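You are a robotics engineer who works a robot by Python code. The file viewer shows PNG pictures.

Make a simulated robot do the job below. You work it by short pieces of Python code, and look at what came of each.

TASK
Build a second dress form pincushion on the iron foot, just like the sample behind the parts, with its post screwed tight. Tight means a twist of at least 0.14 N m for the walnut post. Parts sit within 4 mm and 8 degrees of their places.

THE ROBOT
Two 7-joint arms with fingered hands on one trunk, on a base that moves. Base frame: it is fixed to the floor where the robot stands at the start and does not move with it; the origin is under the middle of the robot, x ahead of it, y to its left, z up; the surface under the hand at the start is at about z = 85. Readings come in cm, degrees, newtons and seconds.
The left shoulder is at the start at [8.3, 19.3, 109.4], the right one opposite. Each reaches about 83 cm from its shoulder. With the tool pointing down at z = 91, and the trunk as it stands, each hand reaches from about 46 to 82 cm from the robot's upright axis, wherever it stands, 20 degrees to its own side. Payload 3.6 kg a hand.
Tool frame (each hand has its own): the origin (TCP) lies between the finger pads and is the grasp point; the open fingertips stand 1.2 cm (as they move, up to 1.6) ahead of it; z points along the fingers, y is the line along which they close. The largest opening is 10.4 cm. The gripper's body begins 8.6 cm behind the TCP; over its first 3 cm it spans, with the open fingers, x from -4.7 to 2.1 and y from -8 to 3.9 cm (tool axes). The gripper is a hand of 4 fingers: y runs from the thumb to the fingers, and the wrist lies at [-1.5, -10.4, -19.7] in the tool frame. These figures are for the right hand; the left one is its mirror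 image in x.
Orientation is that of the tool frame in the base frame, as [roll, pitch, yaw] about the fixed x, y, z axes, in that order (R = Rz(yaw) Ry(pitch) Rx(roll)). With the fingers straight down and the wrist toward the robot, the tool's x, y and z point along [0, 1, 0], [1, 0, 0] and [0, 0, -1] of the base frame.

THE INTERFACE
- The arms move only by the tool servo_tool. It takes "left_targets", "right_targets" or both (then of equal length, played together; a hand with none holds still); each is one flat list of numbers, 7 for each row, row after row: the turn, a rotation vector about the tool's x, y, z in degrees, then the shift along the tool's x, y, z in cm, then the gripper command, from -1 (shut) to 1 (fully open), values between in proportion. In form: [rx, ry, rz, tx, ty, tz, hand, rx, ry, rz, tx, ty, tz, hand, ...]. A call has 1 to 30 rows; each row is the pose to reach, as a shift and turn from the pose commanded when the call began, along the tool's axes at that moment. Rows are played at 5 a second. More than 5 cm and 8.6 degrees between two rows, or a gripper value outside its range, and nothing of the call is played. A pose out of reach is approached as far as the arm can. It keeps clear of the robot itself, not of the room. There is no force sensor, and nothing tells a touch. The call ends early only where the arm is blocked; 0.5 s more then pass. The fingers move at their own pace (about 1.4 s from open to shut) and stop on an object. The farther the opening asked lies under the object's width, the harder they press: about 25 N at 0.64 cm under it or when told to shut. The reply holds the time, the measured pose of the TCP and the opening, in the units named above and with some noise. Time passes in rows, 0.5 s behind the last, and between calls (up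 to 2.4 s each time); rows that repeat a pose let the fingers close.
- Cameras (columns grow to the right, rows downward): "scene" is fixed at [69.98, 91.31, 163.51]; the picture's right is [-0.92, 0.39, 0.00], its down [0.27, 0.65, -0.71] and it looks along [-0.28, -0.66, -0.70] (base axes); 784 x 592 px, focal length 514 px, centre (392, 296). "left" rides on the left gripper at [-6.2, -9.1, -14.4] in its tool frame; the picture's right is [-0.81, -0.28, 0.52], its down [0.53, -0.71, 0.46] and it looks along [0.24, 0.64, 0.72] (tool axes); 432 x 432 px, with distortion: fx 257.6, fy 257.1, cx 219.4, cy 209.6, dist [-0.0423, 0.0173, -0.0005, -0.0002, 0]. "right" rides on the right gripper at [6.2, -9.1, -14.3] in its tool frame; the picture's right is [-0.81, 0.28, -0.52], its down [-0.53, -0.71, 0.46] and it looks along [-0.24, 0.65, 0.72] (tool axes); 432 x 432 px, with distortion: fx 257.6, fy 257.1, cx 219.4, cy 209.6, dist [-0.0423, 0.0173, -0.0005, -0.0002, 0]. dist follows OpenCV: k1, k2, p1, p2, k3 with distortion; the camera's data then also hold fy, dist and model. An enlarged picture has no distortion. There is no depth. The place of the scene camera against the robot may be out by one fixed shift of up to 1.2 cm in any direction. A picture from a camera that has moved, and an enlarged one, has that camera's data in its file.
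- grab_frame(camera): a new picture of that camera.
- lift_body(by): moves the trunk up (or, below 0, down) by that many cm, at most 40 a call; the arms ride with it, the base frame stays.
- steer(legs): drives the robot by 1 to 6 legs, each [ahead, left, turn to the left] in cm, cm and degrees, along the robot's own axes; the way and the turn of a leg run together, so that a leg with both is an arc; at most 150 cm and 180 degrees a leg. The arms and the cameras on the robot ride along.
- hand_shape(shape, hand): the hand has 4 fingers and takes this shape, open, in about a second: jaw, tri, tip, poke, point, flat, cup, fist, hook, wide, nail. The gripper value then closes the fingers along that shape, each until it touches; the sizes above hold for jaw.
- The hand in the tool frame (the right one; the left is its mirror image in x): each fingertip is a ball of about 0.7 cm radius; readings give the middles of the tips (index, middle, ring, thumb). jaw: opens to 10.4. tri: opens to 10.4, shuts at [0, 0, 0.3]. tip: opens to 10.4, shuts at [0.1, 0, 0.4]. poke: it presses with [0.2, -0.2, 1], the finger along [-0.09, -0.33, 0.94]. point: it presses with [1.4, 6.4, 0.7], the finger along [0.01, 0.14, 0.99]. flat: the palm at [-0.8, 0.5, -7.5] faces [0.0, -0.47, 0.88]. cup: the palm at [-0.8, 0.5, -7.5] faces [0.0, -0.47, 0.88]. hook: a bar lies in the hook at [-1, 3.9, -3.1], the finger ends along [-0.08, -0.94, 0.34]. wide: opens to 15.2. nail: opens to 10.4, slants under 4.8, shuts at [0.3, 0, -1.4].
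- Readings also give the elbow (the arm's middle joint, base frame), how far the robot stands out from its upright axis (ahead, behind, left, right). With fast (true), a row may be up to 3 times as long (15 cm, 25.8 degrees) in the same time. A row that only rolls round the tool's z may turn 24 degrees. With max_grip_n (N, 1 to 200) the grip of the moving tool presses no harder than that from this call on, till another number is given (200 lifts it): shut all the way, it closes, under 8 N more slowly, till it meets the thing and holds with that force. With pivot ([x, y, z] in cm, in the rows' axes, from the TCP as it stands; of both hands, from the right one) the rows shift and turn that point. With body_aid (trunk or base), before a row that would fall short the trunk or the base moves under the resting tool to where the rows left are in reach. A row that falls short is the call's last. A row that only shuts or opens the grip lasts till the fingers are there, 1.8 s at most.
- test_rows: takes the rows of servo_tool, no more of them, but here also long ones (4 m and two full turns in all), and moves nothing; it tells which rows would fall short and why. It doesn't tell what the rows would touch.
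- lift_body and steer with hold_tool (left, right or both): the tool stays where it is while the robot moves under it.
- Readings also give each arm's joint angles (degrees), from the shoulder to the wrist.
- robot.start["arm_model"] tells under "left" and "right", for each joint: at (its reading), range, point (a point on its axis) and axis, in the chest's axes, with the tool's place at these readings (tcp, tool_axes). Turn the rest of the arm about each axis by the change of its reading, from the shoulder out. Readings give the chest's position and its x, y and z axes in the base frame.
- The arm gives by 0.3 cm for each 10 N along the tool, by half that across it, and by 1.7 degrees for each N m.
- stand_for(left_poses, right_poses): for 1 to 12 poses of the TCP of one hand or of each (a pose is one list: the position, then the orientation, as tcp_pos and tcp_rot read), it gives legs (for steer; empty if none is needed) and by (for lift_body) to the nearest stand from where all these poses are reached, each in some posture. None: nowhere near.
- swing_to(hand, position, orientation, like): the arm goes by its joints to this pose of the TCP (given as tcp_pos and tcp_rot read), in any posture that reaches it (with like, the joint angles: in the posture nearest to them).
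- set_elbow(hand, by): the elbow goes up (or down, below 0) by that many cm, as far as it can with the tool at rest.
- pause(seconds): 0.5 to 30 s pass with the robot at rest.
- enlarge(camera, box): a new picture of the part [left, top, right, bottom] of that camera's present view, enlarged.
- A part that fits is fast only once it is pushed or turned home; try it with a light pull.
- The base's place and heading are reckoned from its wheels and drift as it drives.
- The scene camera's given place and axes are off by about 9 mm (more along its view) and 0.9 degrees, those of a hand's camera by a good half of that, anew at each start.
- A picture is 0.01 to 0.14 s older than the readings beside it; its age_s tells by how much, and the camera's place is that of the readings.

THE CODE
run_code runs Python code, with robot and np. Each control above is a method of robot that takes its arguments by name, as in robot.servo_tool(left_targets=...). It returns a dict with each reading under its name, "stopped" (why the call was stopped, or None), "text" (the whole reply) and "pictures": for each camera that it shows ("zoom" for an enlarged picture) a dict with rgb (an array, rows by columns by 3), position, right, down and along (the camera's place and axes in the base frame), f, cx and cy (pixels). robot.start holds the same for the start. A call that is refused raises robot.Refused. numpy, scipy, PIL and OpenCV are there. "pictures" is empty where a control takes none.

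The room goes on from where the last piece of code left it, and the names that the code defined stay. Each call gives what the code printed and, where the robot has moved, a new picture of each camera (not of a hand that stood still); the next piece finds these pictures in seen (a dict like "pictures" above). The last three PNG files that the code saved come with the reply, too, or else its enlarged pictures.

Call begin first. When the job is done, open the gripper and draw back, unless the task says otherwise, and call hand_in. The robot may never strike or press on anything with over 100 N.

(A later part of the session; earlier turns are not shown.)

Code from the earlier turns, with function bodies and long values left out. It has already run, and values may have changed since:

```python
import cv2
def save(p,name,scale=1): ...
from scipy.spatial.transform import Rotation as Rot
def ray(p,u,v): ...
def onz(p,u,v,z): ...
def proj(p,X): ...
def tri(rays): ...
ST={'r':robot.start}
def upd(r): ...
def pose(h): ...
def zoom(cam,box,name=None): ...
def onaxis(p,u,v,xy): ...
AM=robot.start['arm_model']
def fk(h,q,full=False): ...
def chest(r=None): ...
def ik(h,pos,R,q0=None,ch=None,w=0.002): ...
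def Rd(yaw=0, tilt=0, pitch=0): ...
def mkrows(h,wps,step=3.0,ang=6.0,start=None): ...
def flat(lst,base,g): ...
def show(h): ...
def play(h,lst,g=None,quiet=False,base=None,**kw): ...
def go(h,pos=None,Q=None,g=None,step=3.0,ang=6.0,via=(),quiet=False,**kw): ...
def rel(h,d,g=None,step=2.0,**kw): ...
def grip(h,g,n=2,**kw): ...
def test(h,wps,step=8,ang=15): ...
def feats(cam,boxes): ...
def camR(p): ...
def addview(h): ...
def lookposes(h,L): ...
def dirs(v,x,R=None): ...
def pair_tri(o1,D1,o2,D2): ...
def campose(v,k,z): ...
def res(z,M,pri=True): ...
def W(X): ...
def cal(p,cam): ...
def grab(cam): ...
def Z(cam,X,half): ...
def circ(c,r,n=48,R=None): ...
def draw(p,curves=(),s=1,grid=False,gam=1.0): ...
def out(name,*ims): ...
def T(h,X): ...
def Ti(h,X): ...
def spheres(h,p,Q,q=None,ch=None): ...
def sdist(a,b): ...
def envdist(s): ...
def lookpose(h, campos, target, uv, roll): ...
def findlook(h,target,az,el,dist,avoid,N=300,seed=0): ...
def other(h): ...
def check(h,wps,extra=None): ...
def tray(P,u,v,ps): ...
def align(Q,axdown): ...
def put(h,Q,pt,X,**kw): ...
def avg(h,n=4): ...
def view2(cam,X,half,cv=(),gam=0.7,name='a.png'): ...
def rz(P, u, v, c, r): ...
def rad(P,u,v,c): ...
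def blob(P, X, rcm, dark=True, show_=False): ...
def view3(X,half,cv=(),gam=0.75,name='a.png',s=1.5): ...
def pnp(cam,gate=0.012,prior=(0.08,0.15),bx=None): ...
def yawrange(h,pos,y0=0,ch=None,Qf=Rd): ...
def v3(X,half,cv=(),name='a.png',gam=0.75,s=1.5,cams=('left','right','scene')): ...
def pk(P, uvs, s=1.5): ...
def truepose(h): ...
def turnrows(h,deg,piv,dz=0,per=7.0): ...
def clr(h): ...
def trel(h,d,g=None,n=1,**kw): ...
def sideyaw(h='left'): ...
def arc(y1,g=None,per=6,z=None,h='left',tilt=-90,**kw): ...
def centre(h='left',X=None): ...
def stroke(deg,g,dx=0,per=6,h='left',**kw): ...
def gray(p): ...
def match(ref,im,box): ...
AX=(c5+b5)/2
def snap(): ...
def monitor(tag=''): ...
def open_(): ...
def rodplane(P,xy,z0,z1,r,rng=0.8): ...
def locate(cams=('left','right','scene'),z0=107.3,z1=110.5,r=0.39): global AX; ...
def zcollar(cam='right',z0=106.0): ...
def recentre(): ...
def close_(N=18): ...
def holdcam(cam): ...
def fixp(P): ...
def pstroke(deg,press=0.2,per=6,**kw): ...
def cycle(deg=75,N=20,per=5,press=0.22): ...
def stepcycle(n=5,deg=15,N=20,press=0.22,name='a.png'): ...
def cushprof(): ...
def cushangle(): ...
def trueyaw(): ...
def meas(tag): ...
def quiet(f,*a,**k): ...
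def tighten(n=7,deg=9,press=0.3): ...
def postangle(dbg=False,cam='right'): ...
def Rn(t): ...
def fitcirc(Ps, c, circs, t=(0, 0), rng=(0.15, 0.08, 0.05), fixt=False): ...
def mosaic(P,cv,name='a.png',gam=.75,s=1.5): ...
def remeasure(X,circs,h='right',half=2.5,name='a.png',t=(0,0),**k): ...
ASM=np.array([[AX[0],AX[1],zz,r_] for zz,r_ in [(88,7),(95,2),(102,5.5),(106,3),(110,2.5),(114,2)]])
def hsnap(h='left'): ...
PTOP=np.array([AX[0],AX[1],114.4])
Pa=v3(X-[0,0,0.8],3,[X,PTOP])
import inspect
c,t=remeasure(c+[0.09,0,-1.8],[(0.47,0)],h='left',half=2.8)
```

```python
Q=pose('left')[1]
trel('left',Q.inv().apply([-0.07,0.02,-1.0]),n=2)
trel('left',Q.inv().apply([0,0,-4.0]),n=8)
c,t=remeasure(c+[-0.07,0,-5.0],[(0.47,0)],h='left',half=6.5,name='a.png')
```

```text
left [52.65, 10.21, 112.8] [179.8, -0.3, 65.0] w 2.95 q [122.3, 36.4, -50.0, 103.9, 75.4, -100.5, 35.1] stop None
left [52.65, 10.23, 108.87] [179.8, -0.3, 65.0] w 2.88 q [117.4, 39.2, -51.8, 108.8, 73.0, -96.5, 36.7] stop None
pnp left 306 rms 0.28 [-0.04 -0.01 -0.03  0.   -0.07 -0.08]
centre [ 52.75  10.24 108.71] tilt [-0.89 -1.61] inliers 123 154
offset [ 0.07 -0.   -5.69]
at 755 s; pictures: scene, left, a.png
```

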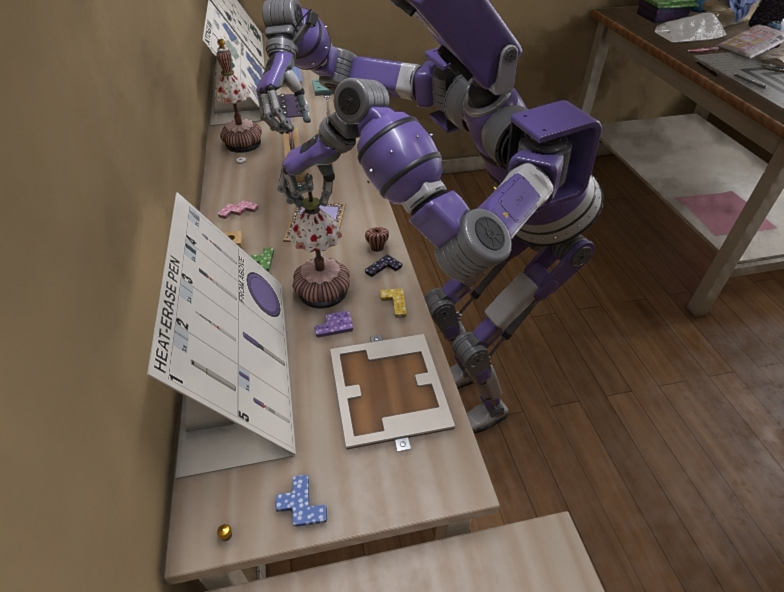

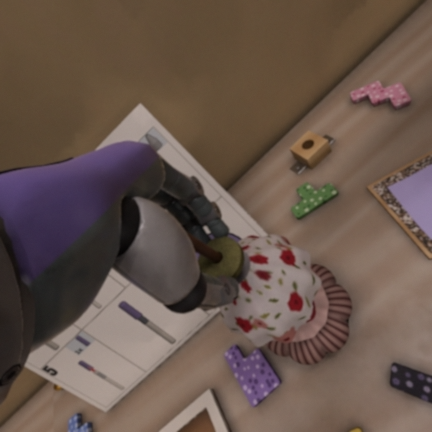

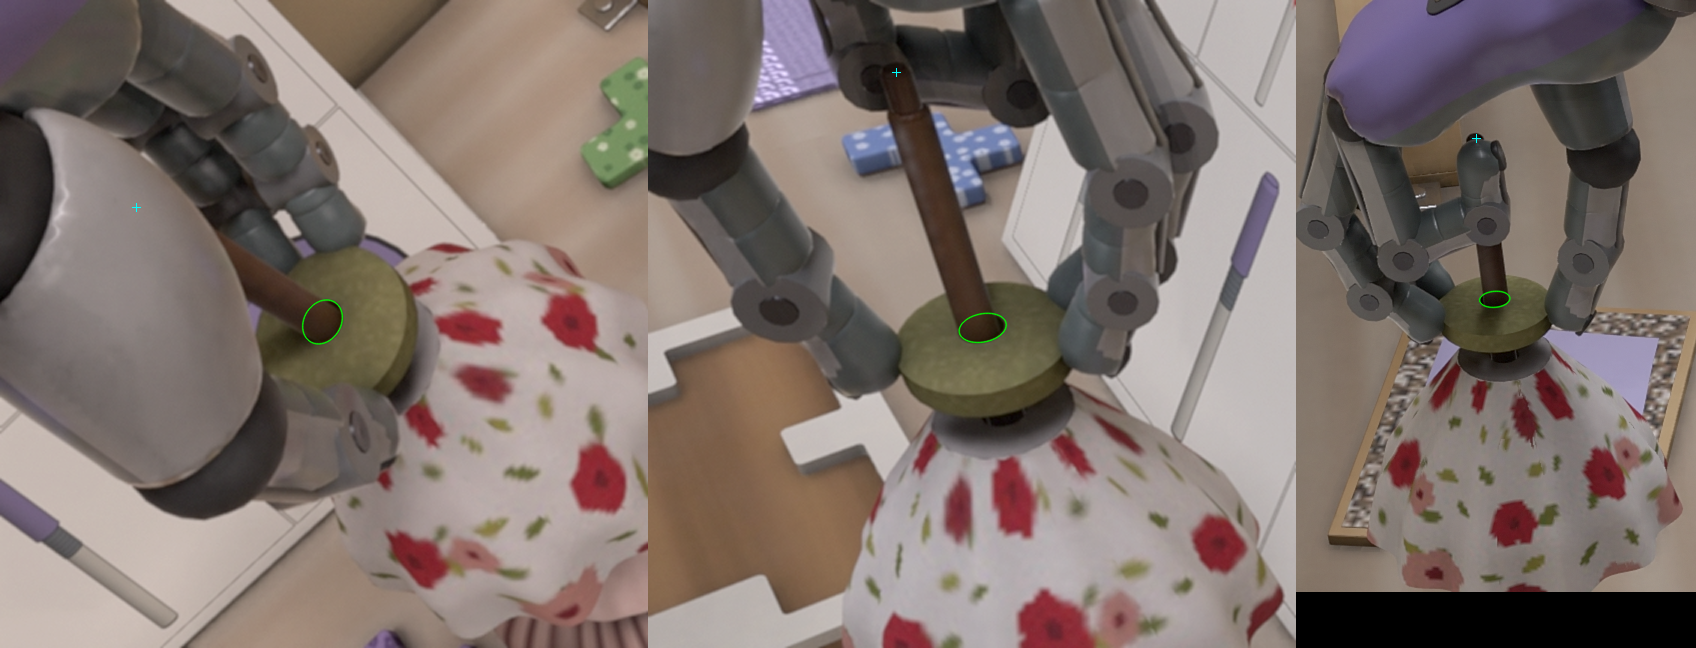

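```python
Q=pose('left')[1]
trel('left',Q.inv().apply([-0.03,0,-1.1]),n=3)
Pb=v3([AX[0],AX[1],110.5],6.0,name='a.png')
grip('left',-0.3,3)
Pc=v3([AX[0],AX[1],110.5],6.0,name='b.png')
```

```text
left [52.76, 10.2, 107.82] [179.9, -0.3, 65.0] w 2.86 q [115.9, 39.8, -52.1, 110.0, 72.1, -95.6, 36.9] stop None
w 3.46 [[-0.89, 2.45, 0.42], [0.77, 2.46, 0.4], [2.55, -0.7, -5.6], [0.12, -2.67, 0.23]] None
at 757 s; pictures: scene, left, a.png, b.png
```

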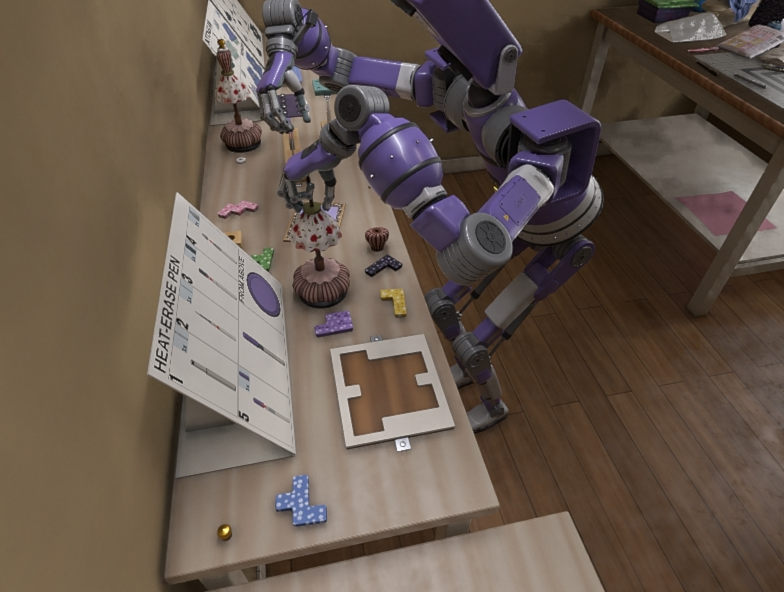

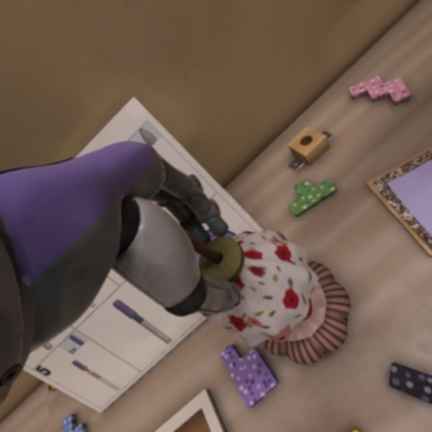

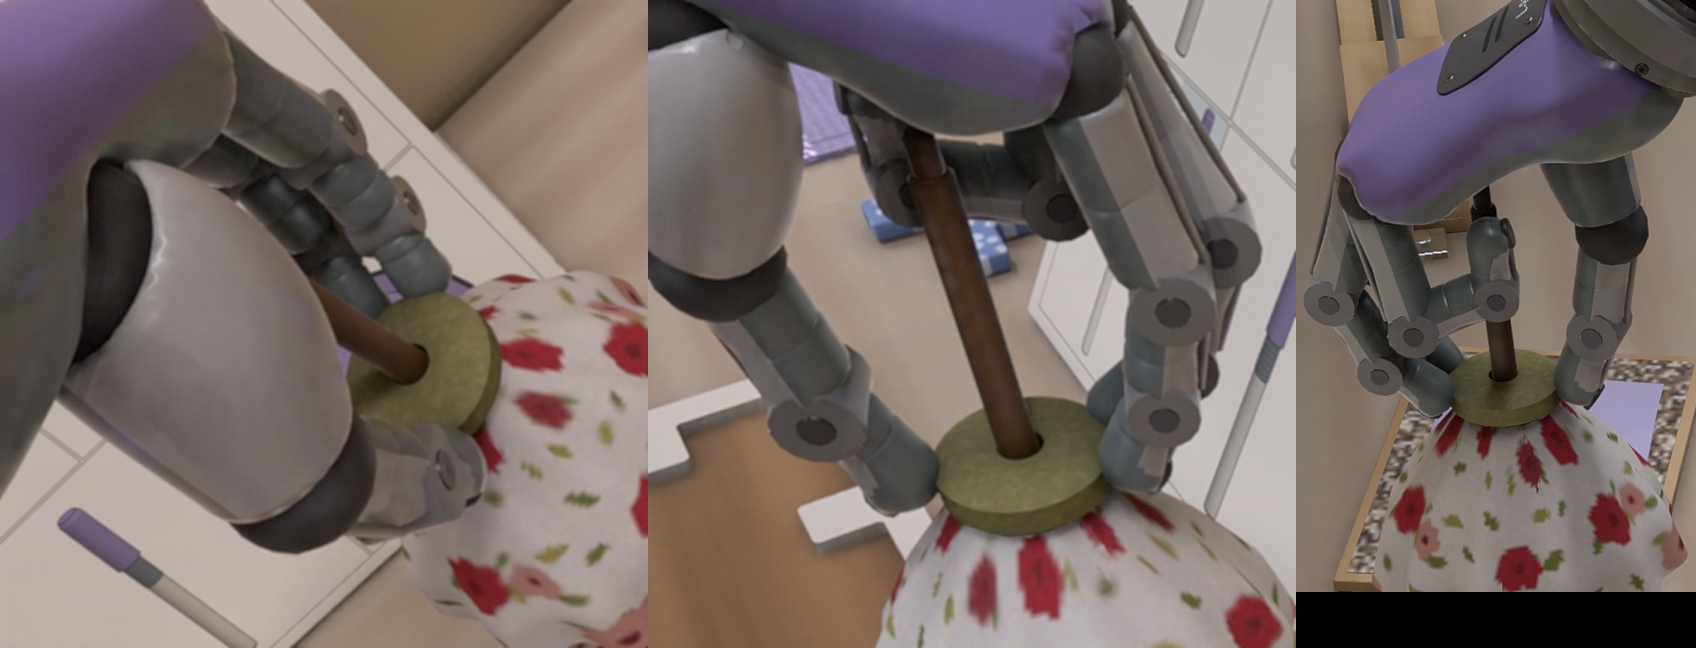

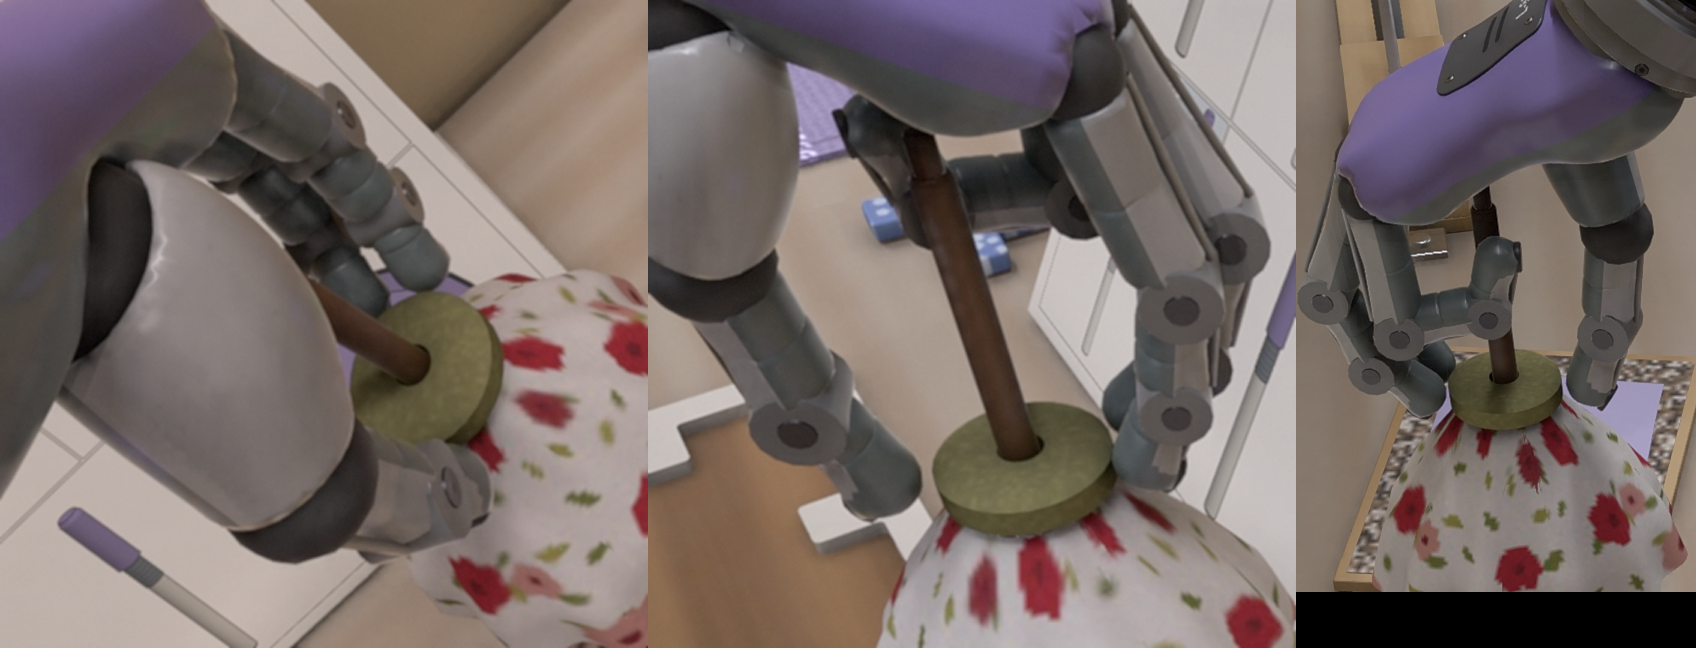

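```python
grip('left',-0.05,2)
Q=pose('left')[1]
trel('left',Q.inv().apply([0,0,2.0]),n=3)
trel('left',Q.inv().apply([0,0,9.0]),n=6)
c,t=remeasure([AX[0],AX[1],107.5],[(0.47,0),(1.77,-0.3)],h='left',half=3.5)
locate(z0=108.5,z1=112.5)
```

```text
w 4.67 [[-0.86, 3.17, 0.37], [0.72, 3.28, 0.39], [2.55, -0.7, -5.6], [-0.07, -3.25, 0.29]] None
left [52.74, 10.12, 109.75] [179.9, -0.3, 65.0] w 4.67 q [118.4, 38.4, -51.3, 107.7, 73.5, -97.5, 36.3] stop None
left [52.57, 10.26, 118.72] [179.8, -0.4, 65.1] w 4.66 q [133.7, 34.3, -53.2, 94.9, 81.2, -102.5, 33.1] stop None
pnp left 440 rms 0.25 [ 0.04  0.08  0.03  0.06 -0.06  0.07]
centre [ 52.73  10.24 107.58] tilt [-0.47 -2.52] inliers 214 287
offset [ 0.05 -0.   -6.82]
axis [52.68 10.25] res [ 0.   -0.03 -0.02]
at 761 s; pictures: scene, left, a.png
```

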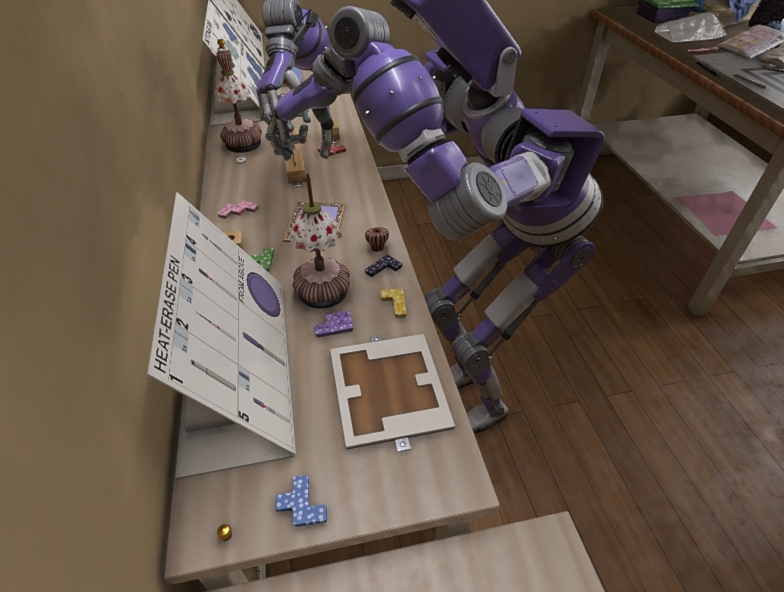

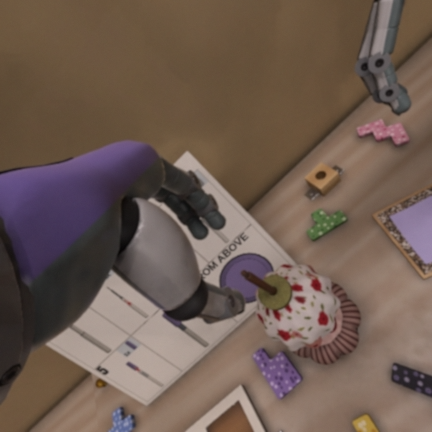

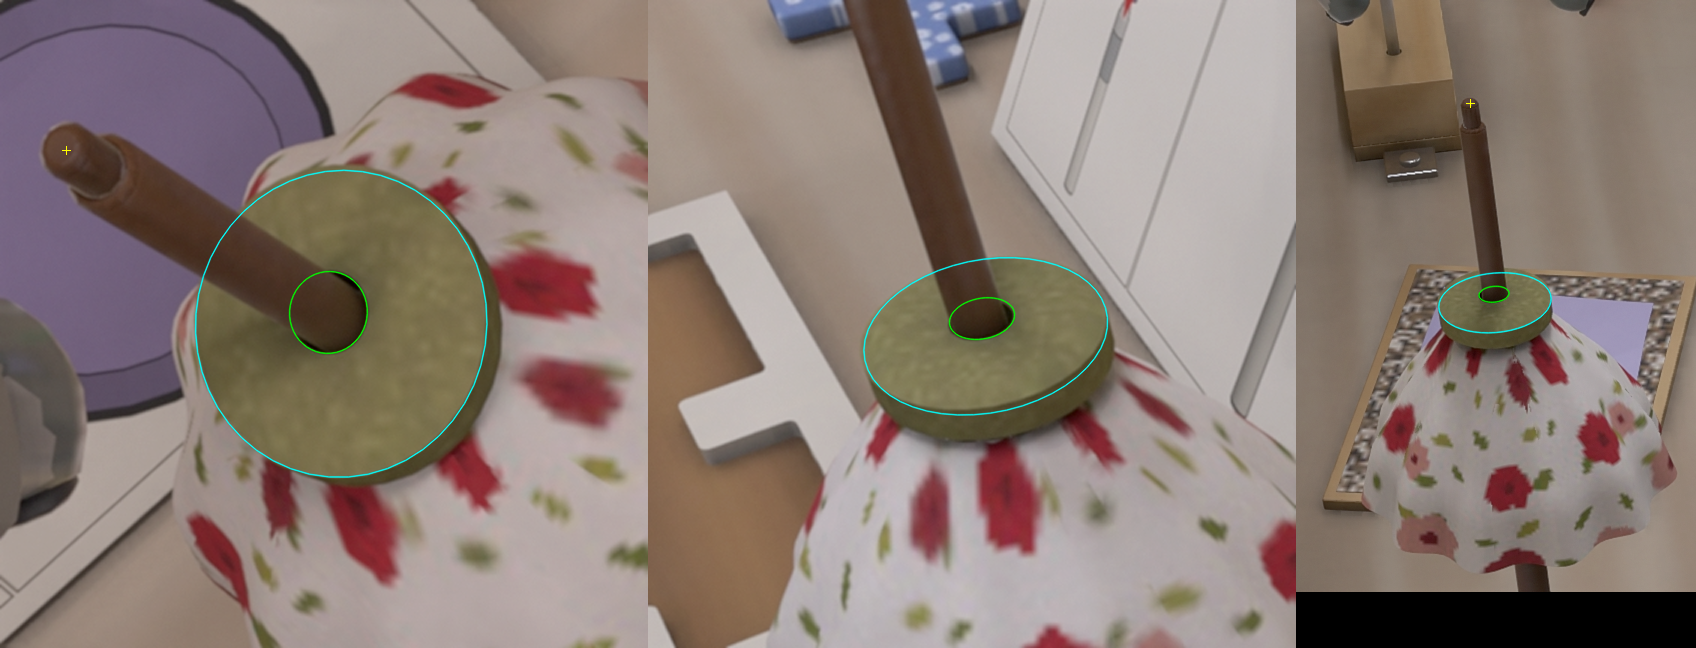

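```python
BOD=np.array([36,0.5,90.4])
Ps=Z('scene',BOD-[0,0,2.5],5.5)
out('a.png',draw(Ps,[],gam=0.75))
for h in ('left','right'):
    for z in (90,100): yawrange(h,np.array([36,0.5,z]),-50 if h=='left' else 50)
    yawrange(h,np.array([52.7,10.2,120]),-20 if h=='left' else 20)
print(ST['r']['text'])
print(np.array(AM['left']['range']).T, np.array(AM['right']['range']).T)
```

```text
left [(-50, array([ 97.,  40., -70., 143.,  55., -82.,  46.])), (-270, array([ 130.,    3., -100.,  109.,  105., -114., -164.]))]
left [(80, array([ 168.,   -1., -113.,  111.,  126.,  -95.,  171.])), (-270, array([ 148.,    4.,  -98.,  107.,  120., -114., -171.]))]
left [(60, array([ 169.,   15., -106.,   76.,   99., -114.,  108.])), (-120, array([ 153.,   17.,  -97.,   38.,  148., -114.,  -80.]))]
right [(80, array([ 106.,   43.,  -76.,  133., -102.,   63., -171.])), (50, array([  96.,   37.,  -69.,  142., -126.,   84., -134.]))]
right [(80, array([ 108.,   36.,  -56.,  131.,  -90.,   80., -168.])), (-170, array([ 150.,   12., -109.,   94.,  -30.,   94.,   62.]))]
right [(55, array([ 140.,    6.,  -59.,   68.,  -92.,   90., -168.])), (-45, array([162., -18., -96.,  40., -89., 114., -86.]))]
time: 761.2
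left_tcp_pos: [52.58, 10.25, 118.68]
left_tcp_rot: [179.9, -0.3, 64.9]
left_gripper_width: 4.66
left_shape: tri
left_fingertips: [[-0.86, 3.17, 0.37], [0.72, 3.28, 0.39], [2.55, -0.7, -5.6], [-0.07, -3.25, 0.29]]
left_joint angles: [133.6, 34.3, -53.1, 95.0, 81.2, -102.4, 33.1]
left_elbow: [34.02, 34.96, 118.88]
right_tcp_pos: [49.01, -11.01, 113.95]
right_tcp_rot: [-180.0, -31.8, 120.0]
right_gripper_width: 3.77
right_shape: jaw
right_fingertips: [[0.62, 2.52, 0.38], [-1.09, 2.54, 0.36], [-2.78, 2.62, -0.02], [-0.02, -2.6, 0.32]]
right_joint angles: [115.0, 49.4, -44.1, 101.3, -76.3, 84.3, -144.4]
right_elbow: [30.06, -41.49, 111.04]
trunk travel left (down, up): [-34.8, 18.8]
robot x, y, heading: [-0.05, 0.11, 0.1]
stands out: [59.3, 27.4, 42.7, 49.5]
chest position: [6.19, 0.1, 112.37]
chest axes: [[0.8499, 0.0, -0.5269], [0.0, 1.0, 0.0], [0.5269, 0.0, 0.8499]]
[[ -66.  -23. -147.    2. -164. -115. -172.]
 [ 170.  147.  147.  144.  164.  115.  172.]] [[ -66.  -23. -147.    2. -164. -115. -172.]
 [ 170.  147.  147.  144.  164.  115.  172.]]
at 761 s; pictures: a.png
```

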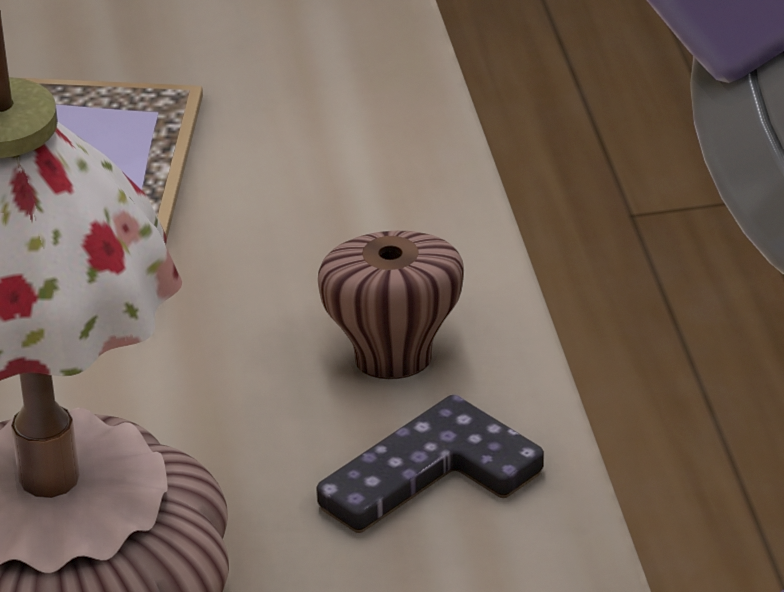

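```python
print(ASM)
ASM=np.array([[AX[0],AX[1],z,r] for z,r in [(88,6.5),(92,5),(97,2),(101.5,5),(104.5,3.6),(107,2),(110,1),(112,1),(114,1)]])
wps=[(np.array([44,8,120.]),Rd(-55)),(np.array([38,3,114.]),Rd(-90)),(np.array([36,0.5,102.]),Rd(-110))]
check('left',wps,ASM); test('left',wps);
```

```text
[[ 52.69  10.22  88.     7.  ]
 [ 52.69  10.22  95.     2.  ]
 [ 52.69  10.22 102.     5.5 ]
 [ 52.69  10.22 106.     3.  ]
 [ 52.69  10.22 110.     2.5 ]
 [ 52.69  10.22 114.     2.  ]]
env 11.5 other 8.1 extra 4.4 ikerr 0.00 margin 12 [103.  28. -46. 118. 106. -94. -20.]
7 every row is in reach
left fingertips at the last pose, as now bent (base frame): [[34.2, -2.3, 101.7], [35.8, -2.9, 101.7], [38.7, 0.2, 107.7], [37.2, 3.4, 101.8]]
at 761 s; pictures: scene
```

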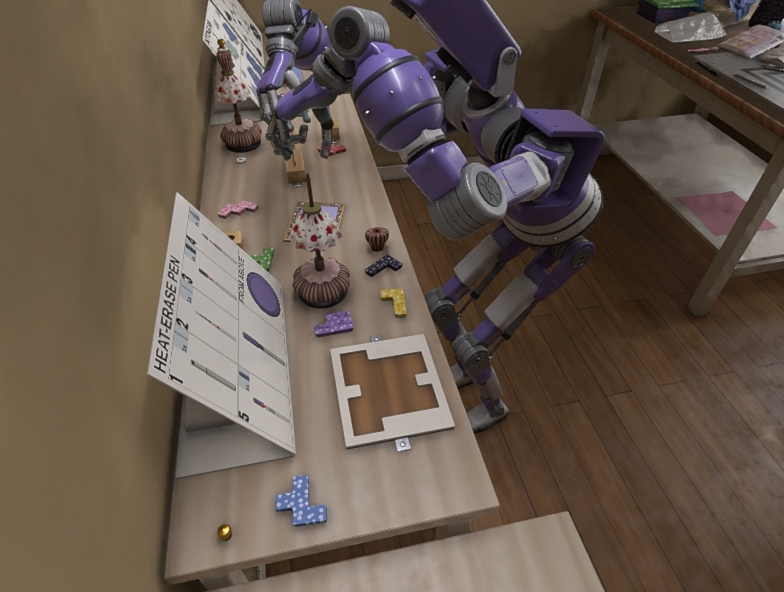

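```python
go('left',wps[-1][0],wps[-1][1],g=0.4,via=wps[:-1])
upd(robot.pause(seconds=0.5))
P=v3(BOD-[0,0,1.5],4.5)
```

```text
left [36.08, 0.25, 102.22] [180.0, -0.1, -19.9] w 7.57 q [105.4, 29.7, -49.4, 118.1, 107.3, -90.9, -21.2] stop None
at 765 s; pictures: scene, left, a.png
```

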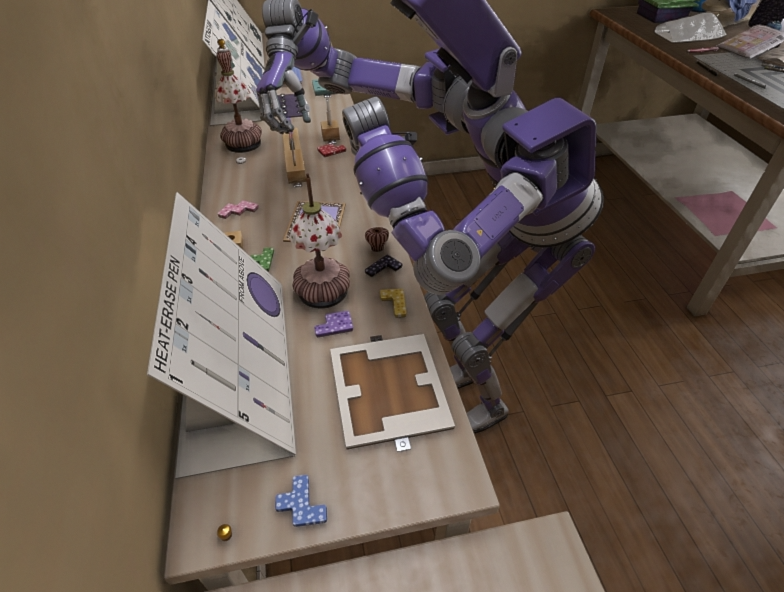

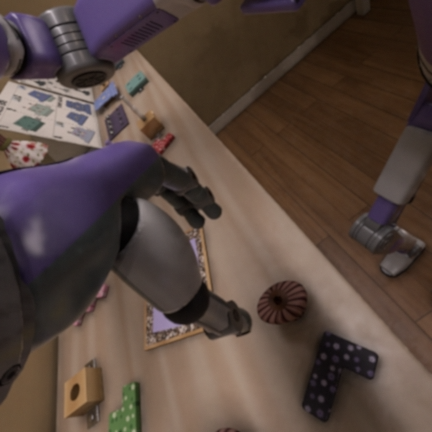

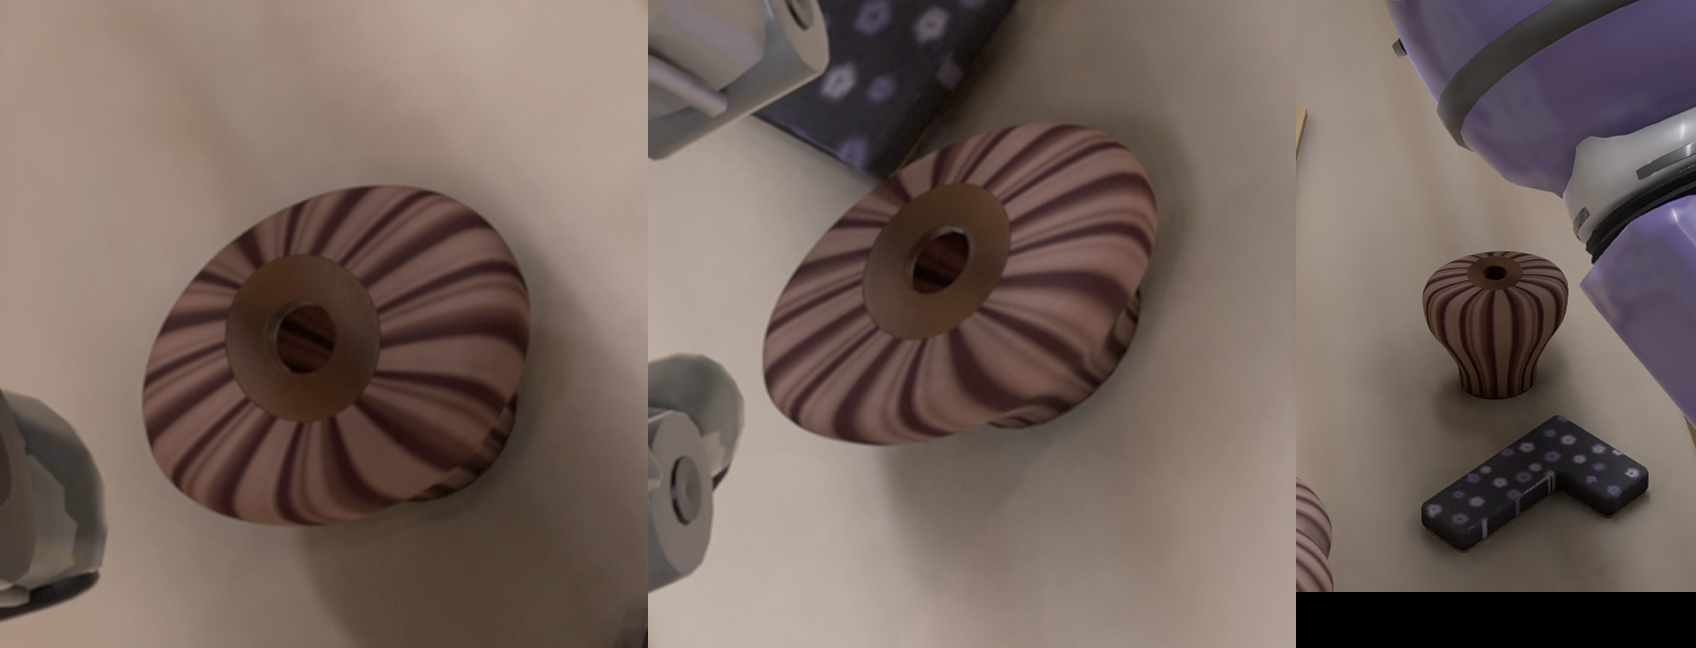

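```python
c=pk(P,[(303,337),(938,260),(1494,272)])
c,t,cv=fitcirc(P,c,[(0.47,0),(1.08,0)])
BOD=c.copy()
def oval(c,a,b,hd,n=72):
    s=np.linspace(0,2*np.pi,n+1);return np.array(c)+Rot.from_euler('z',hd,degrees=True).apply(np.c_[a*np.cos(s),b*np.sin(s),0*s])
# rectify the hand pictures onto the plane of the widest section
def rect(p,c,z,half=4,n=560):
    g=np.linspace(-half,half,n);X,Y=np.meshgrid(g,-g)
    pts=np.c_[c[0]+X.ravel(),c[1]+Y.ravel(),np.full(X.size,z)];uv=proj(p,pts).reshape(n,n,2).astype(np.float32)-0.5
    im=cv2.remap(p['rgb'],uv[...,0],uv[...,1],cv2.INTER_LINEAR);return (255*(im/255.)**0.7).astype(np.uint8)
ims=[]
for p in P:
    im=rect(p,c,c[2]-1.0).copy()
    for hd,col in [(-11,(0,255,0)),(-20,(0,255,255))]:
        o=oval([0,0,0],2.87,1.94,hd);q=np.c_[(o[:,0]+4)*70,(4-o[:,1])*70].round().astype(np.int32);cv2.polylines(im,[q],True,col,1)
    ims.append(im)
from PIL import Image
Image.fromarray(np.hstack(ims)).save('a.png')
print([p['position'] for p in P])
```

```text
[36.2   1.03 90.47] [0.06 0.01 0.06]
centre [36.19  1.04 90.45] tilt [ 0.01 -0.02] inliers 252 364
[array([ 33.13,  11.43, 116.95]), array([ 42.51, -17.2 , 129.14]), array([ 70.05,  91.57, 163.52])]
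at 765 s; pictures: a.png
```

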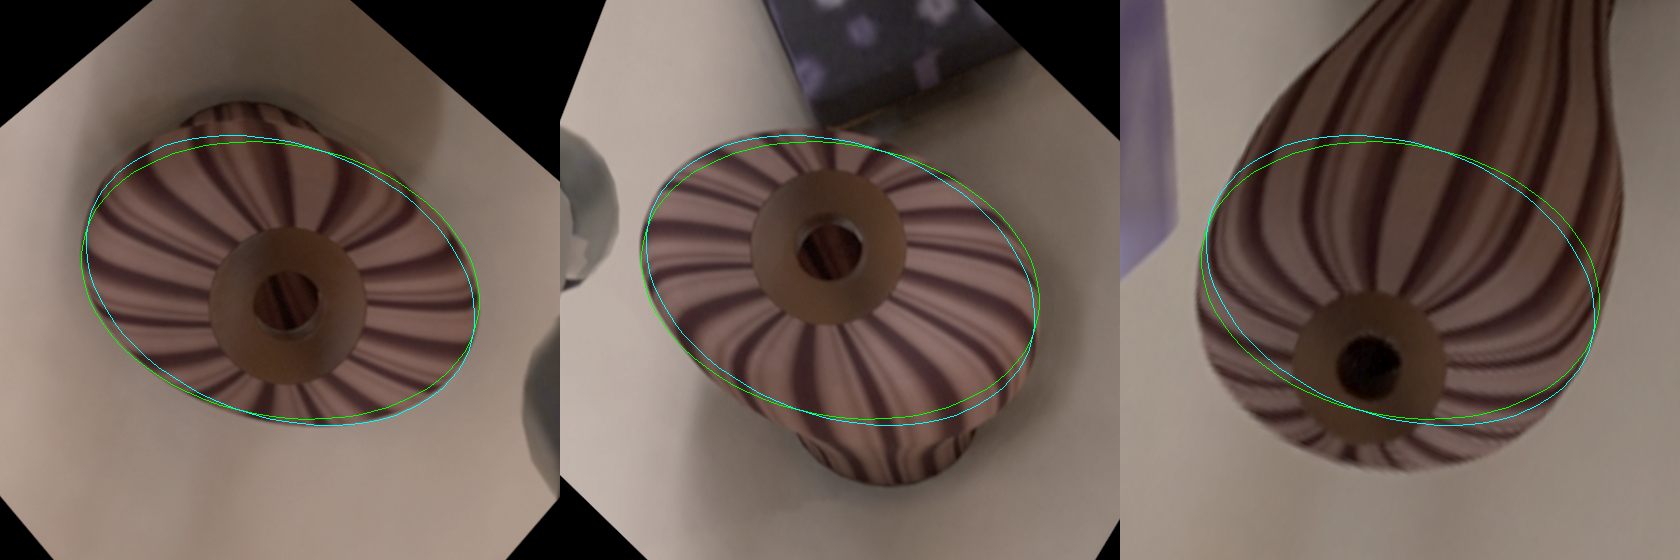

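```python
Qb=Rd(-107)
wps=[(np.array([BOD[0],BOD[1],96.]),Qb),(np.array([BOD[0],BOD[1],89.75]),Qb)]
check('left',wps,ASM); test('left',wps)
go('left',wps[0][0],Qb,g=0.2,step=2)
upd(robot.pause(seconds=0.5))
go('left',[BOD[0],BOD[1],92.5],Qb,step=1.5)
go('left',wps[1][0],Qb,step=1.0)
upd(robot.pause(seconds=0.5)); print(pose('left')[0])
P=v3(BOD-[0,0,1.0],4.5)
```

```text
env 2.0 other 10.3 extra 3.4 ikerr 0.00 margin 21 [ 90.  36. -56. 123.  93. -82. -29.]
2 every row is in reach
left fingertips at the last pose, as now bent (base frame): [[34.0, -2.7, 89.2], [35.6, -3.3, 89.2], [38.8, 1.1, 95.2], [37.5, 5.5, 89.3]]
left [35.88, 1.21, 95.9] [180.0, 0.0, -17.2] w 6.23 q [96.7, 34.6, -52.8, 122.8, 99.6, -85.7, -23.8] stop None
left [36.46, 1.02, 92.38] [179.7, 0.1, -16.8] w 6.35 q [92.1, 35.5, -54.7, 122.3, 95.5, -83.2, -27.1] stop None
left [36.3, 0.99, 89.76] [-179.9, 0.1, -16.8] w 6.35 q [89.1, 36.1, -56.5, 122.7, 92.2, -81.7, -28.8] stop None
[36.3   0.99 89.77]
at 770 s; pictures: scene, left, a.png
```

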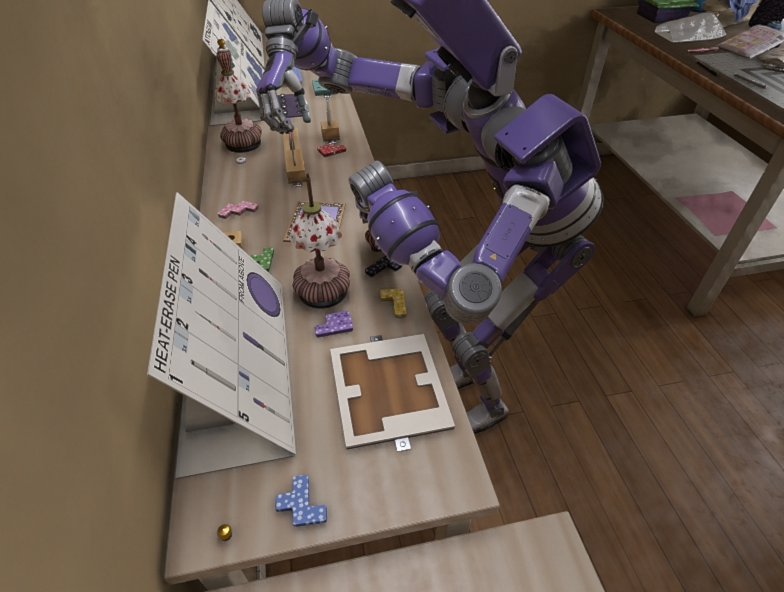

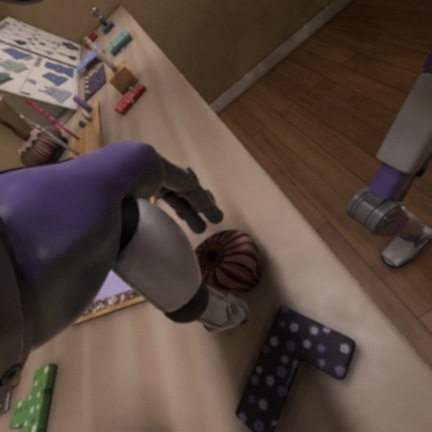

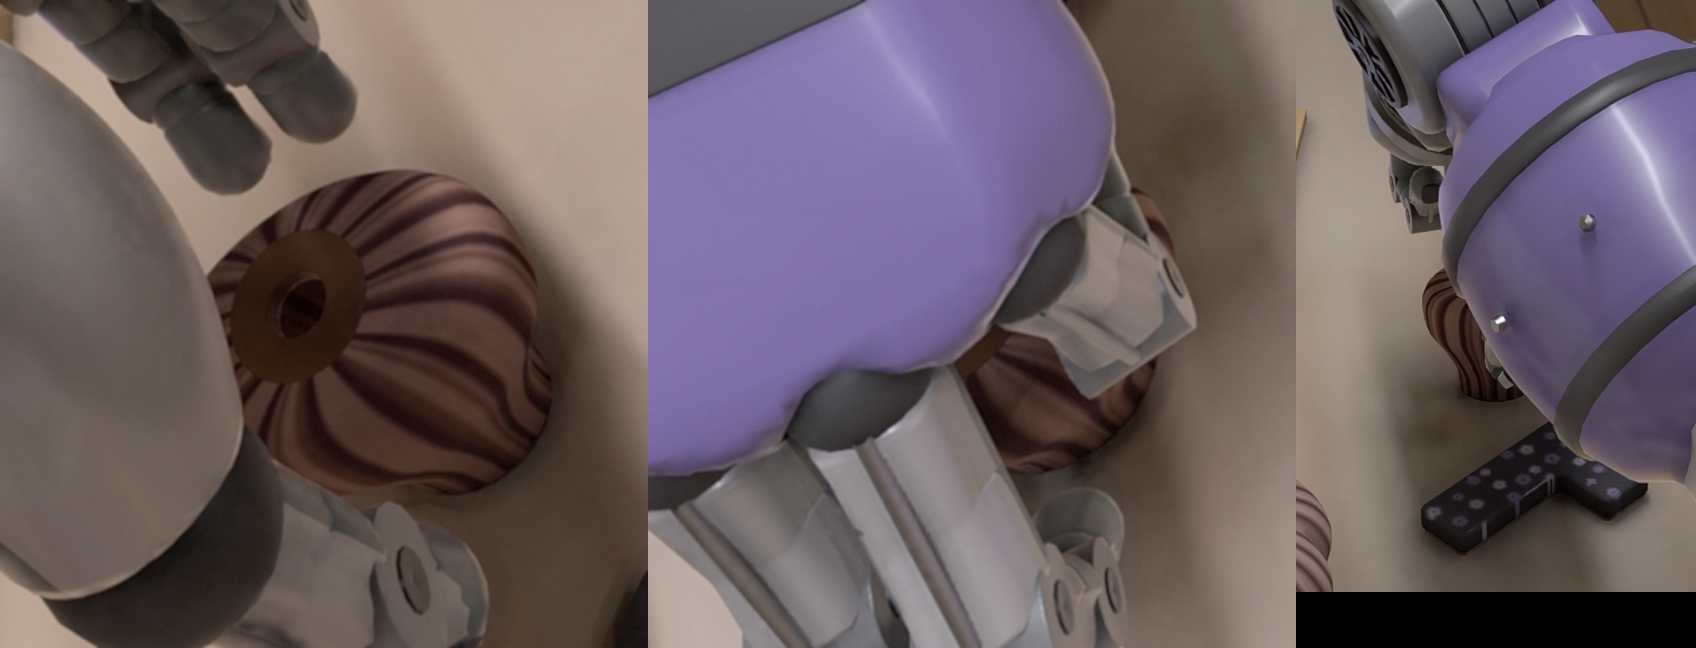

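```python
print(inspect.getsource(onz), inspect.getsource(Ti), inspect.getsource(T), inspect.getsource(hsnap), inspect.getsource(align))
c,t,cv=fitcirc(P[:1],onz(P[0],297/1.5,307/1.5,90.45),[(0.47,0),(1.1,0)],fixt=True)
p,Q=pose('left'); print(Q.inv().apply(onz(P[0],297/1.5,307/1.5,90.45)-p), Q.inv().apply(c-p))
```

```text
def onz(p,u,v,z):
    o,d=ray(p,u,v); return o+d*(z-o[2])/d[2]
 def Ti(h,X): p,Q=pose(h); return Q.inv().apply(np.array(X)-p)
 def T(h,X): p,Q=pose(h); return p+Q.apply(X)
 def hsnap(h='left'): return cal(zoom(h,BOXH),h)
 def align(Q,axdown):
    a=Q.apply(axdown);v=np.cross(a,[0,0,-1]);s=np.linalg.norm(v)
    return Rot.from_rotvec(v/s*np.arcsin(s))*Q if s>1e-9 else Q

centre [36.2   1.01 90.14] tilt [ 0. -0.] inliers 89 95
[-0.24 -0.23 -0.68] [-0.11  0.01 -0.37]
at 770 s; pictures: none, as the robot has not moved
```

```python
trel('left',[-0.15,-0.08,0],n=2)
grip('left',-0.55,4,max_grip_n=7)
H0=hsnap('left'); P0=fixp(Z('left',BOD-[0,0,1.5],4.5))
trel('left',[0,0,-1.0],n=3)
trel('left',[0,0,-3.0],n=3)
print(ST['r']['left_fingertips'])
P1=fixp(Z('left',T('left',[0,0,0.8]),4.5)); Ps=Z('scene',T('left',[0,0,2]),5)
out('a.png',draw(P0,[],s=1.5,gam=0.7),draw(P1,[],s=1.5,gam=0.7),draw(Ps,[],gam=0.7)[:,192:592])
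```

```text
left [35.98, 1.21, 89.83] [-179.9, 0.1, -16.8] w 6.35 q [89.1, 36.2, -56.4, 122.9, 92.2, -81.6, -28.7] stop None
w 2.93 [[-0.84, 2.11, 0.5], [0.88, 2.16, 0.45], [2.53, -0.53, -6.5], [-0.02, -2.5, 0.28]] None
left [36.05, 1.27, 90.76] [-179.9, 0.0, -16.8] w 2.93 q [90.1, 36.2, -55.6, 123.4, 93.3, -82.4, -27.7] stop None
left [36.0, 1.05, 93.82] [-179.9, 0.1, -16.8] w 2.93 q [93.7, 35.0, -53.6, 123.3, 96.7, -84.7, -24.9] stop None
[[-0.84, 2.11, 0.5], [0.88, 2.16, 0.45], [2.47, -0.47, -6.37], [-0.02, -2.5, 0.28]]
at 774 s; pictures: scene, left, a.png
```

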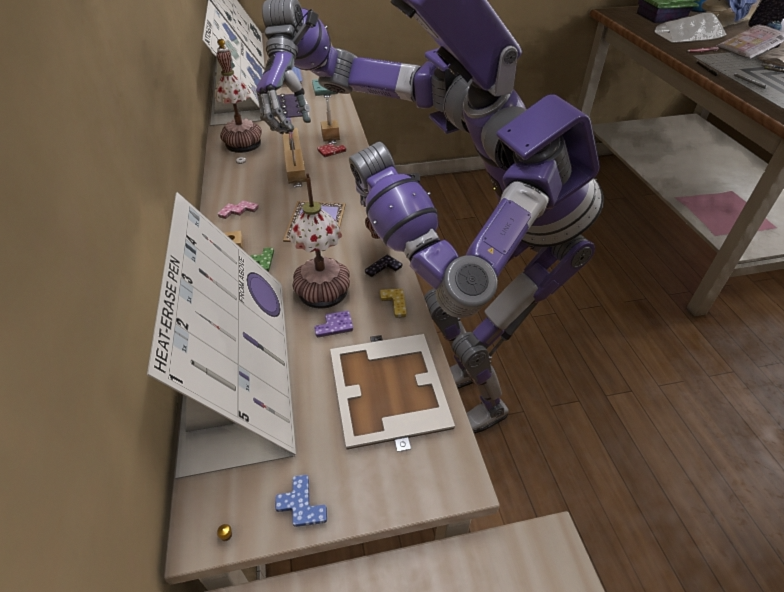

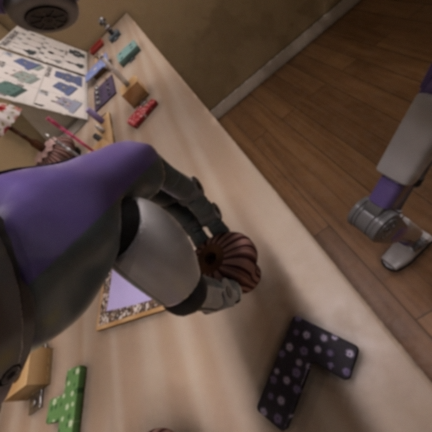

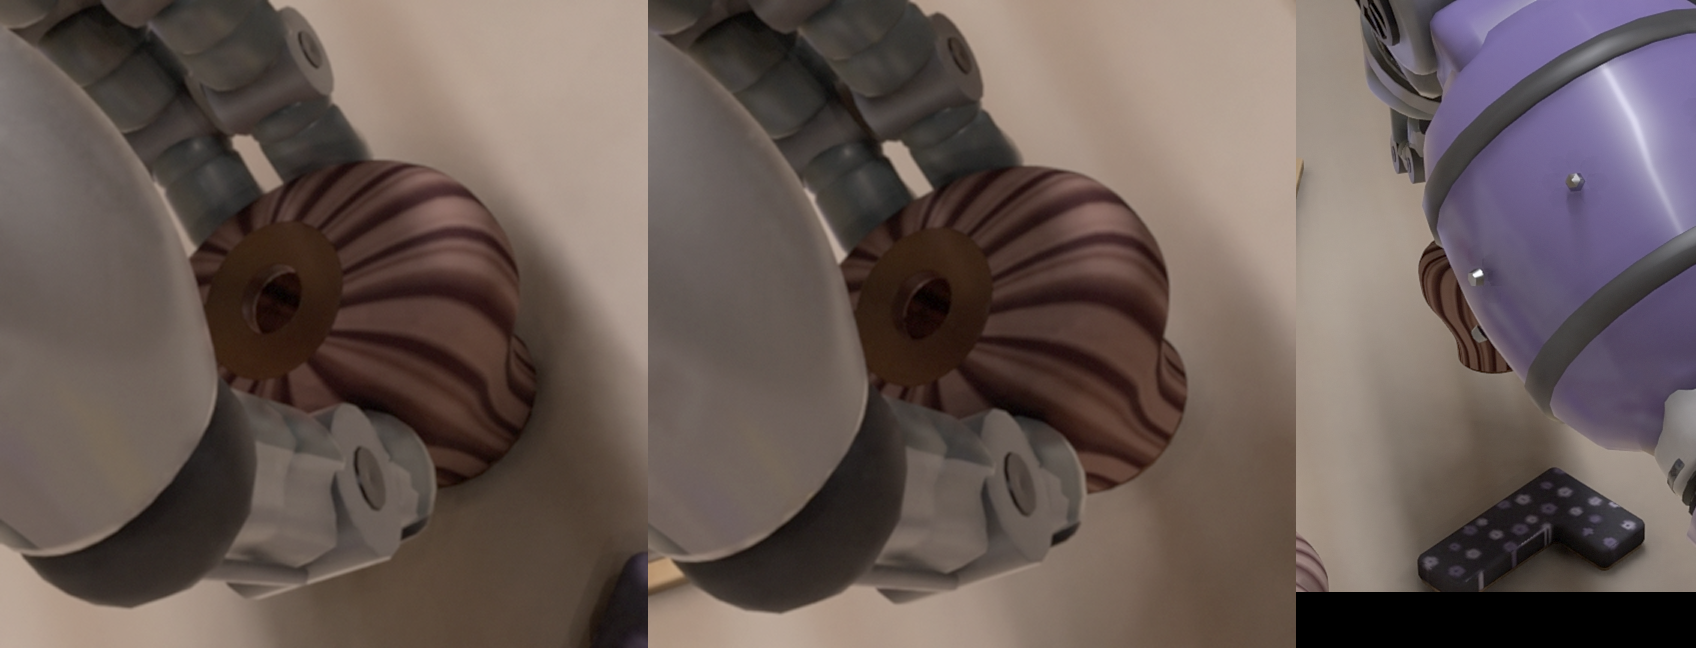

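```python
Qt=Rd(-18.5)
wps=[(np.array([36.5,1.5,108.]),Rd(-100)),(np.array([40,4,121.]),Rd(-70)),(np.array([46,8,122.5]),Rd(-40)),(np.array([AX[0],AX[1],121.6]),Qt)]
check('left',wps,ASM); r=test('left',wps)
if 'every row' in r['text']:
    go('left',wps[-1][0],Qt,via=wps[:-1],step=2.0,ang=5)
    upd(robot.pause(seconds=0.6)); pnp('left')
    P=v3(T('left',[0,0,2.5]),5.5,cv=[PTOP])
```

```text
env 9.7 other 8.1 extra 5.8 ikerr 0.00 margin 12 [ 141.   33.  -58.   91.   83. -103.   38.]
8 every row is in reach
left fingertips at the last pose, as now bent (base frame): [[54.5, 8.8, 121.2], [55.0, 10.5, 121.2], [53.1, 12.8, 128.0], [50.4, 11.1, 121.3]]
left [52.81, 10.39, 121.81] [-180.0, 0.1, 71.1] w 2.89 q [141.0, 32.8, -58.1, 89.8, 82.6, -103.3, 37.3] stop None
pnp left 320 rms 0.26 [-0.01  0.07  0.04  0.09 -0.01 -0.01]
at 780 s; pictures: scene, left, a.png
```

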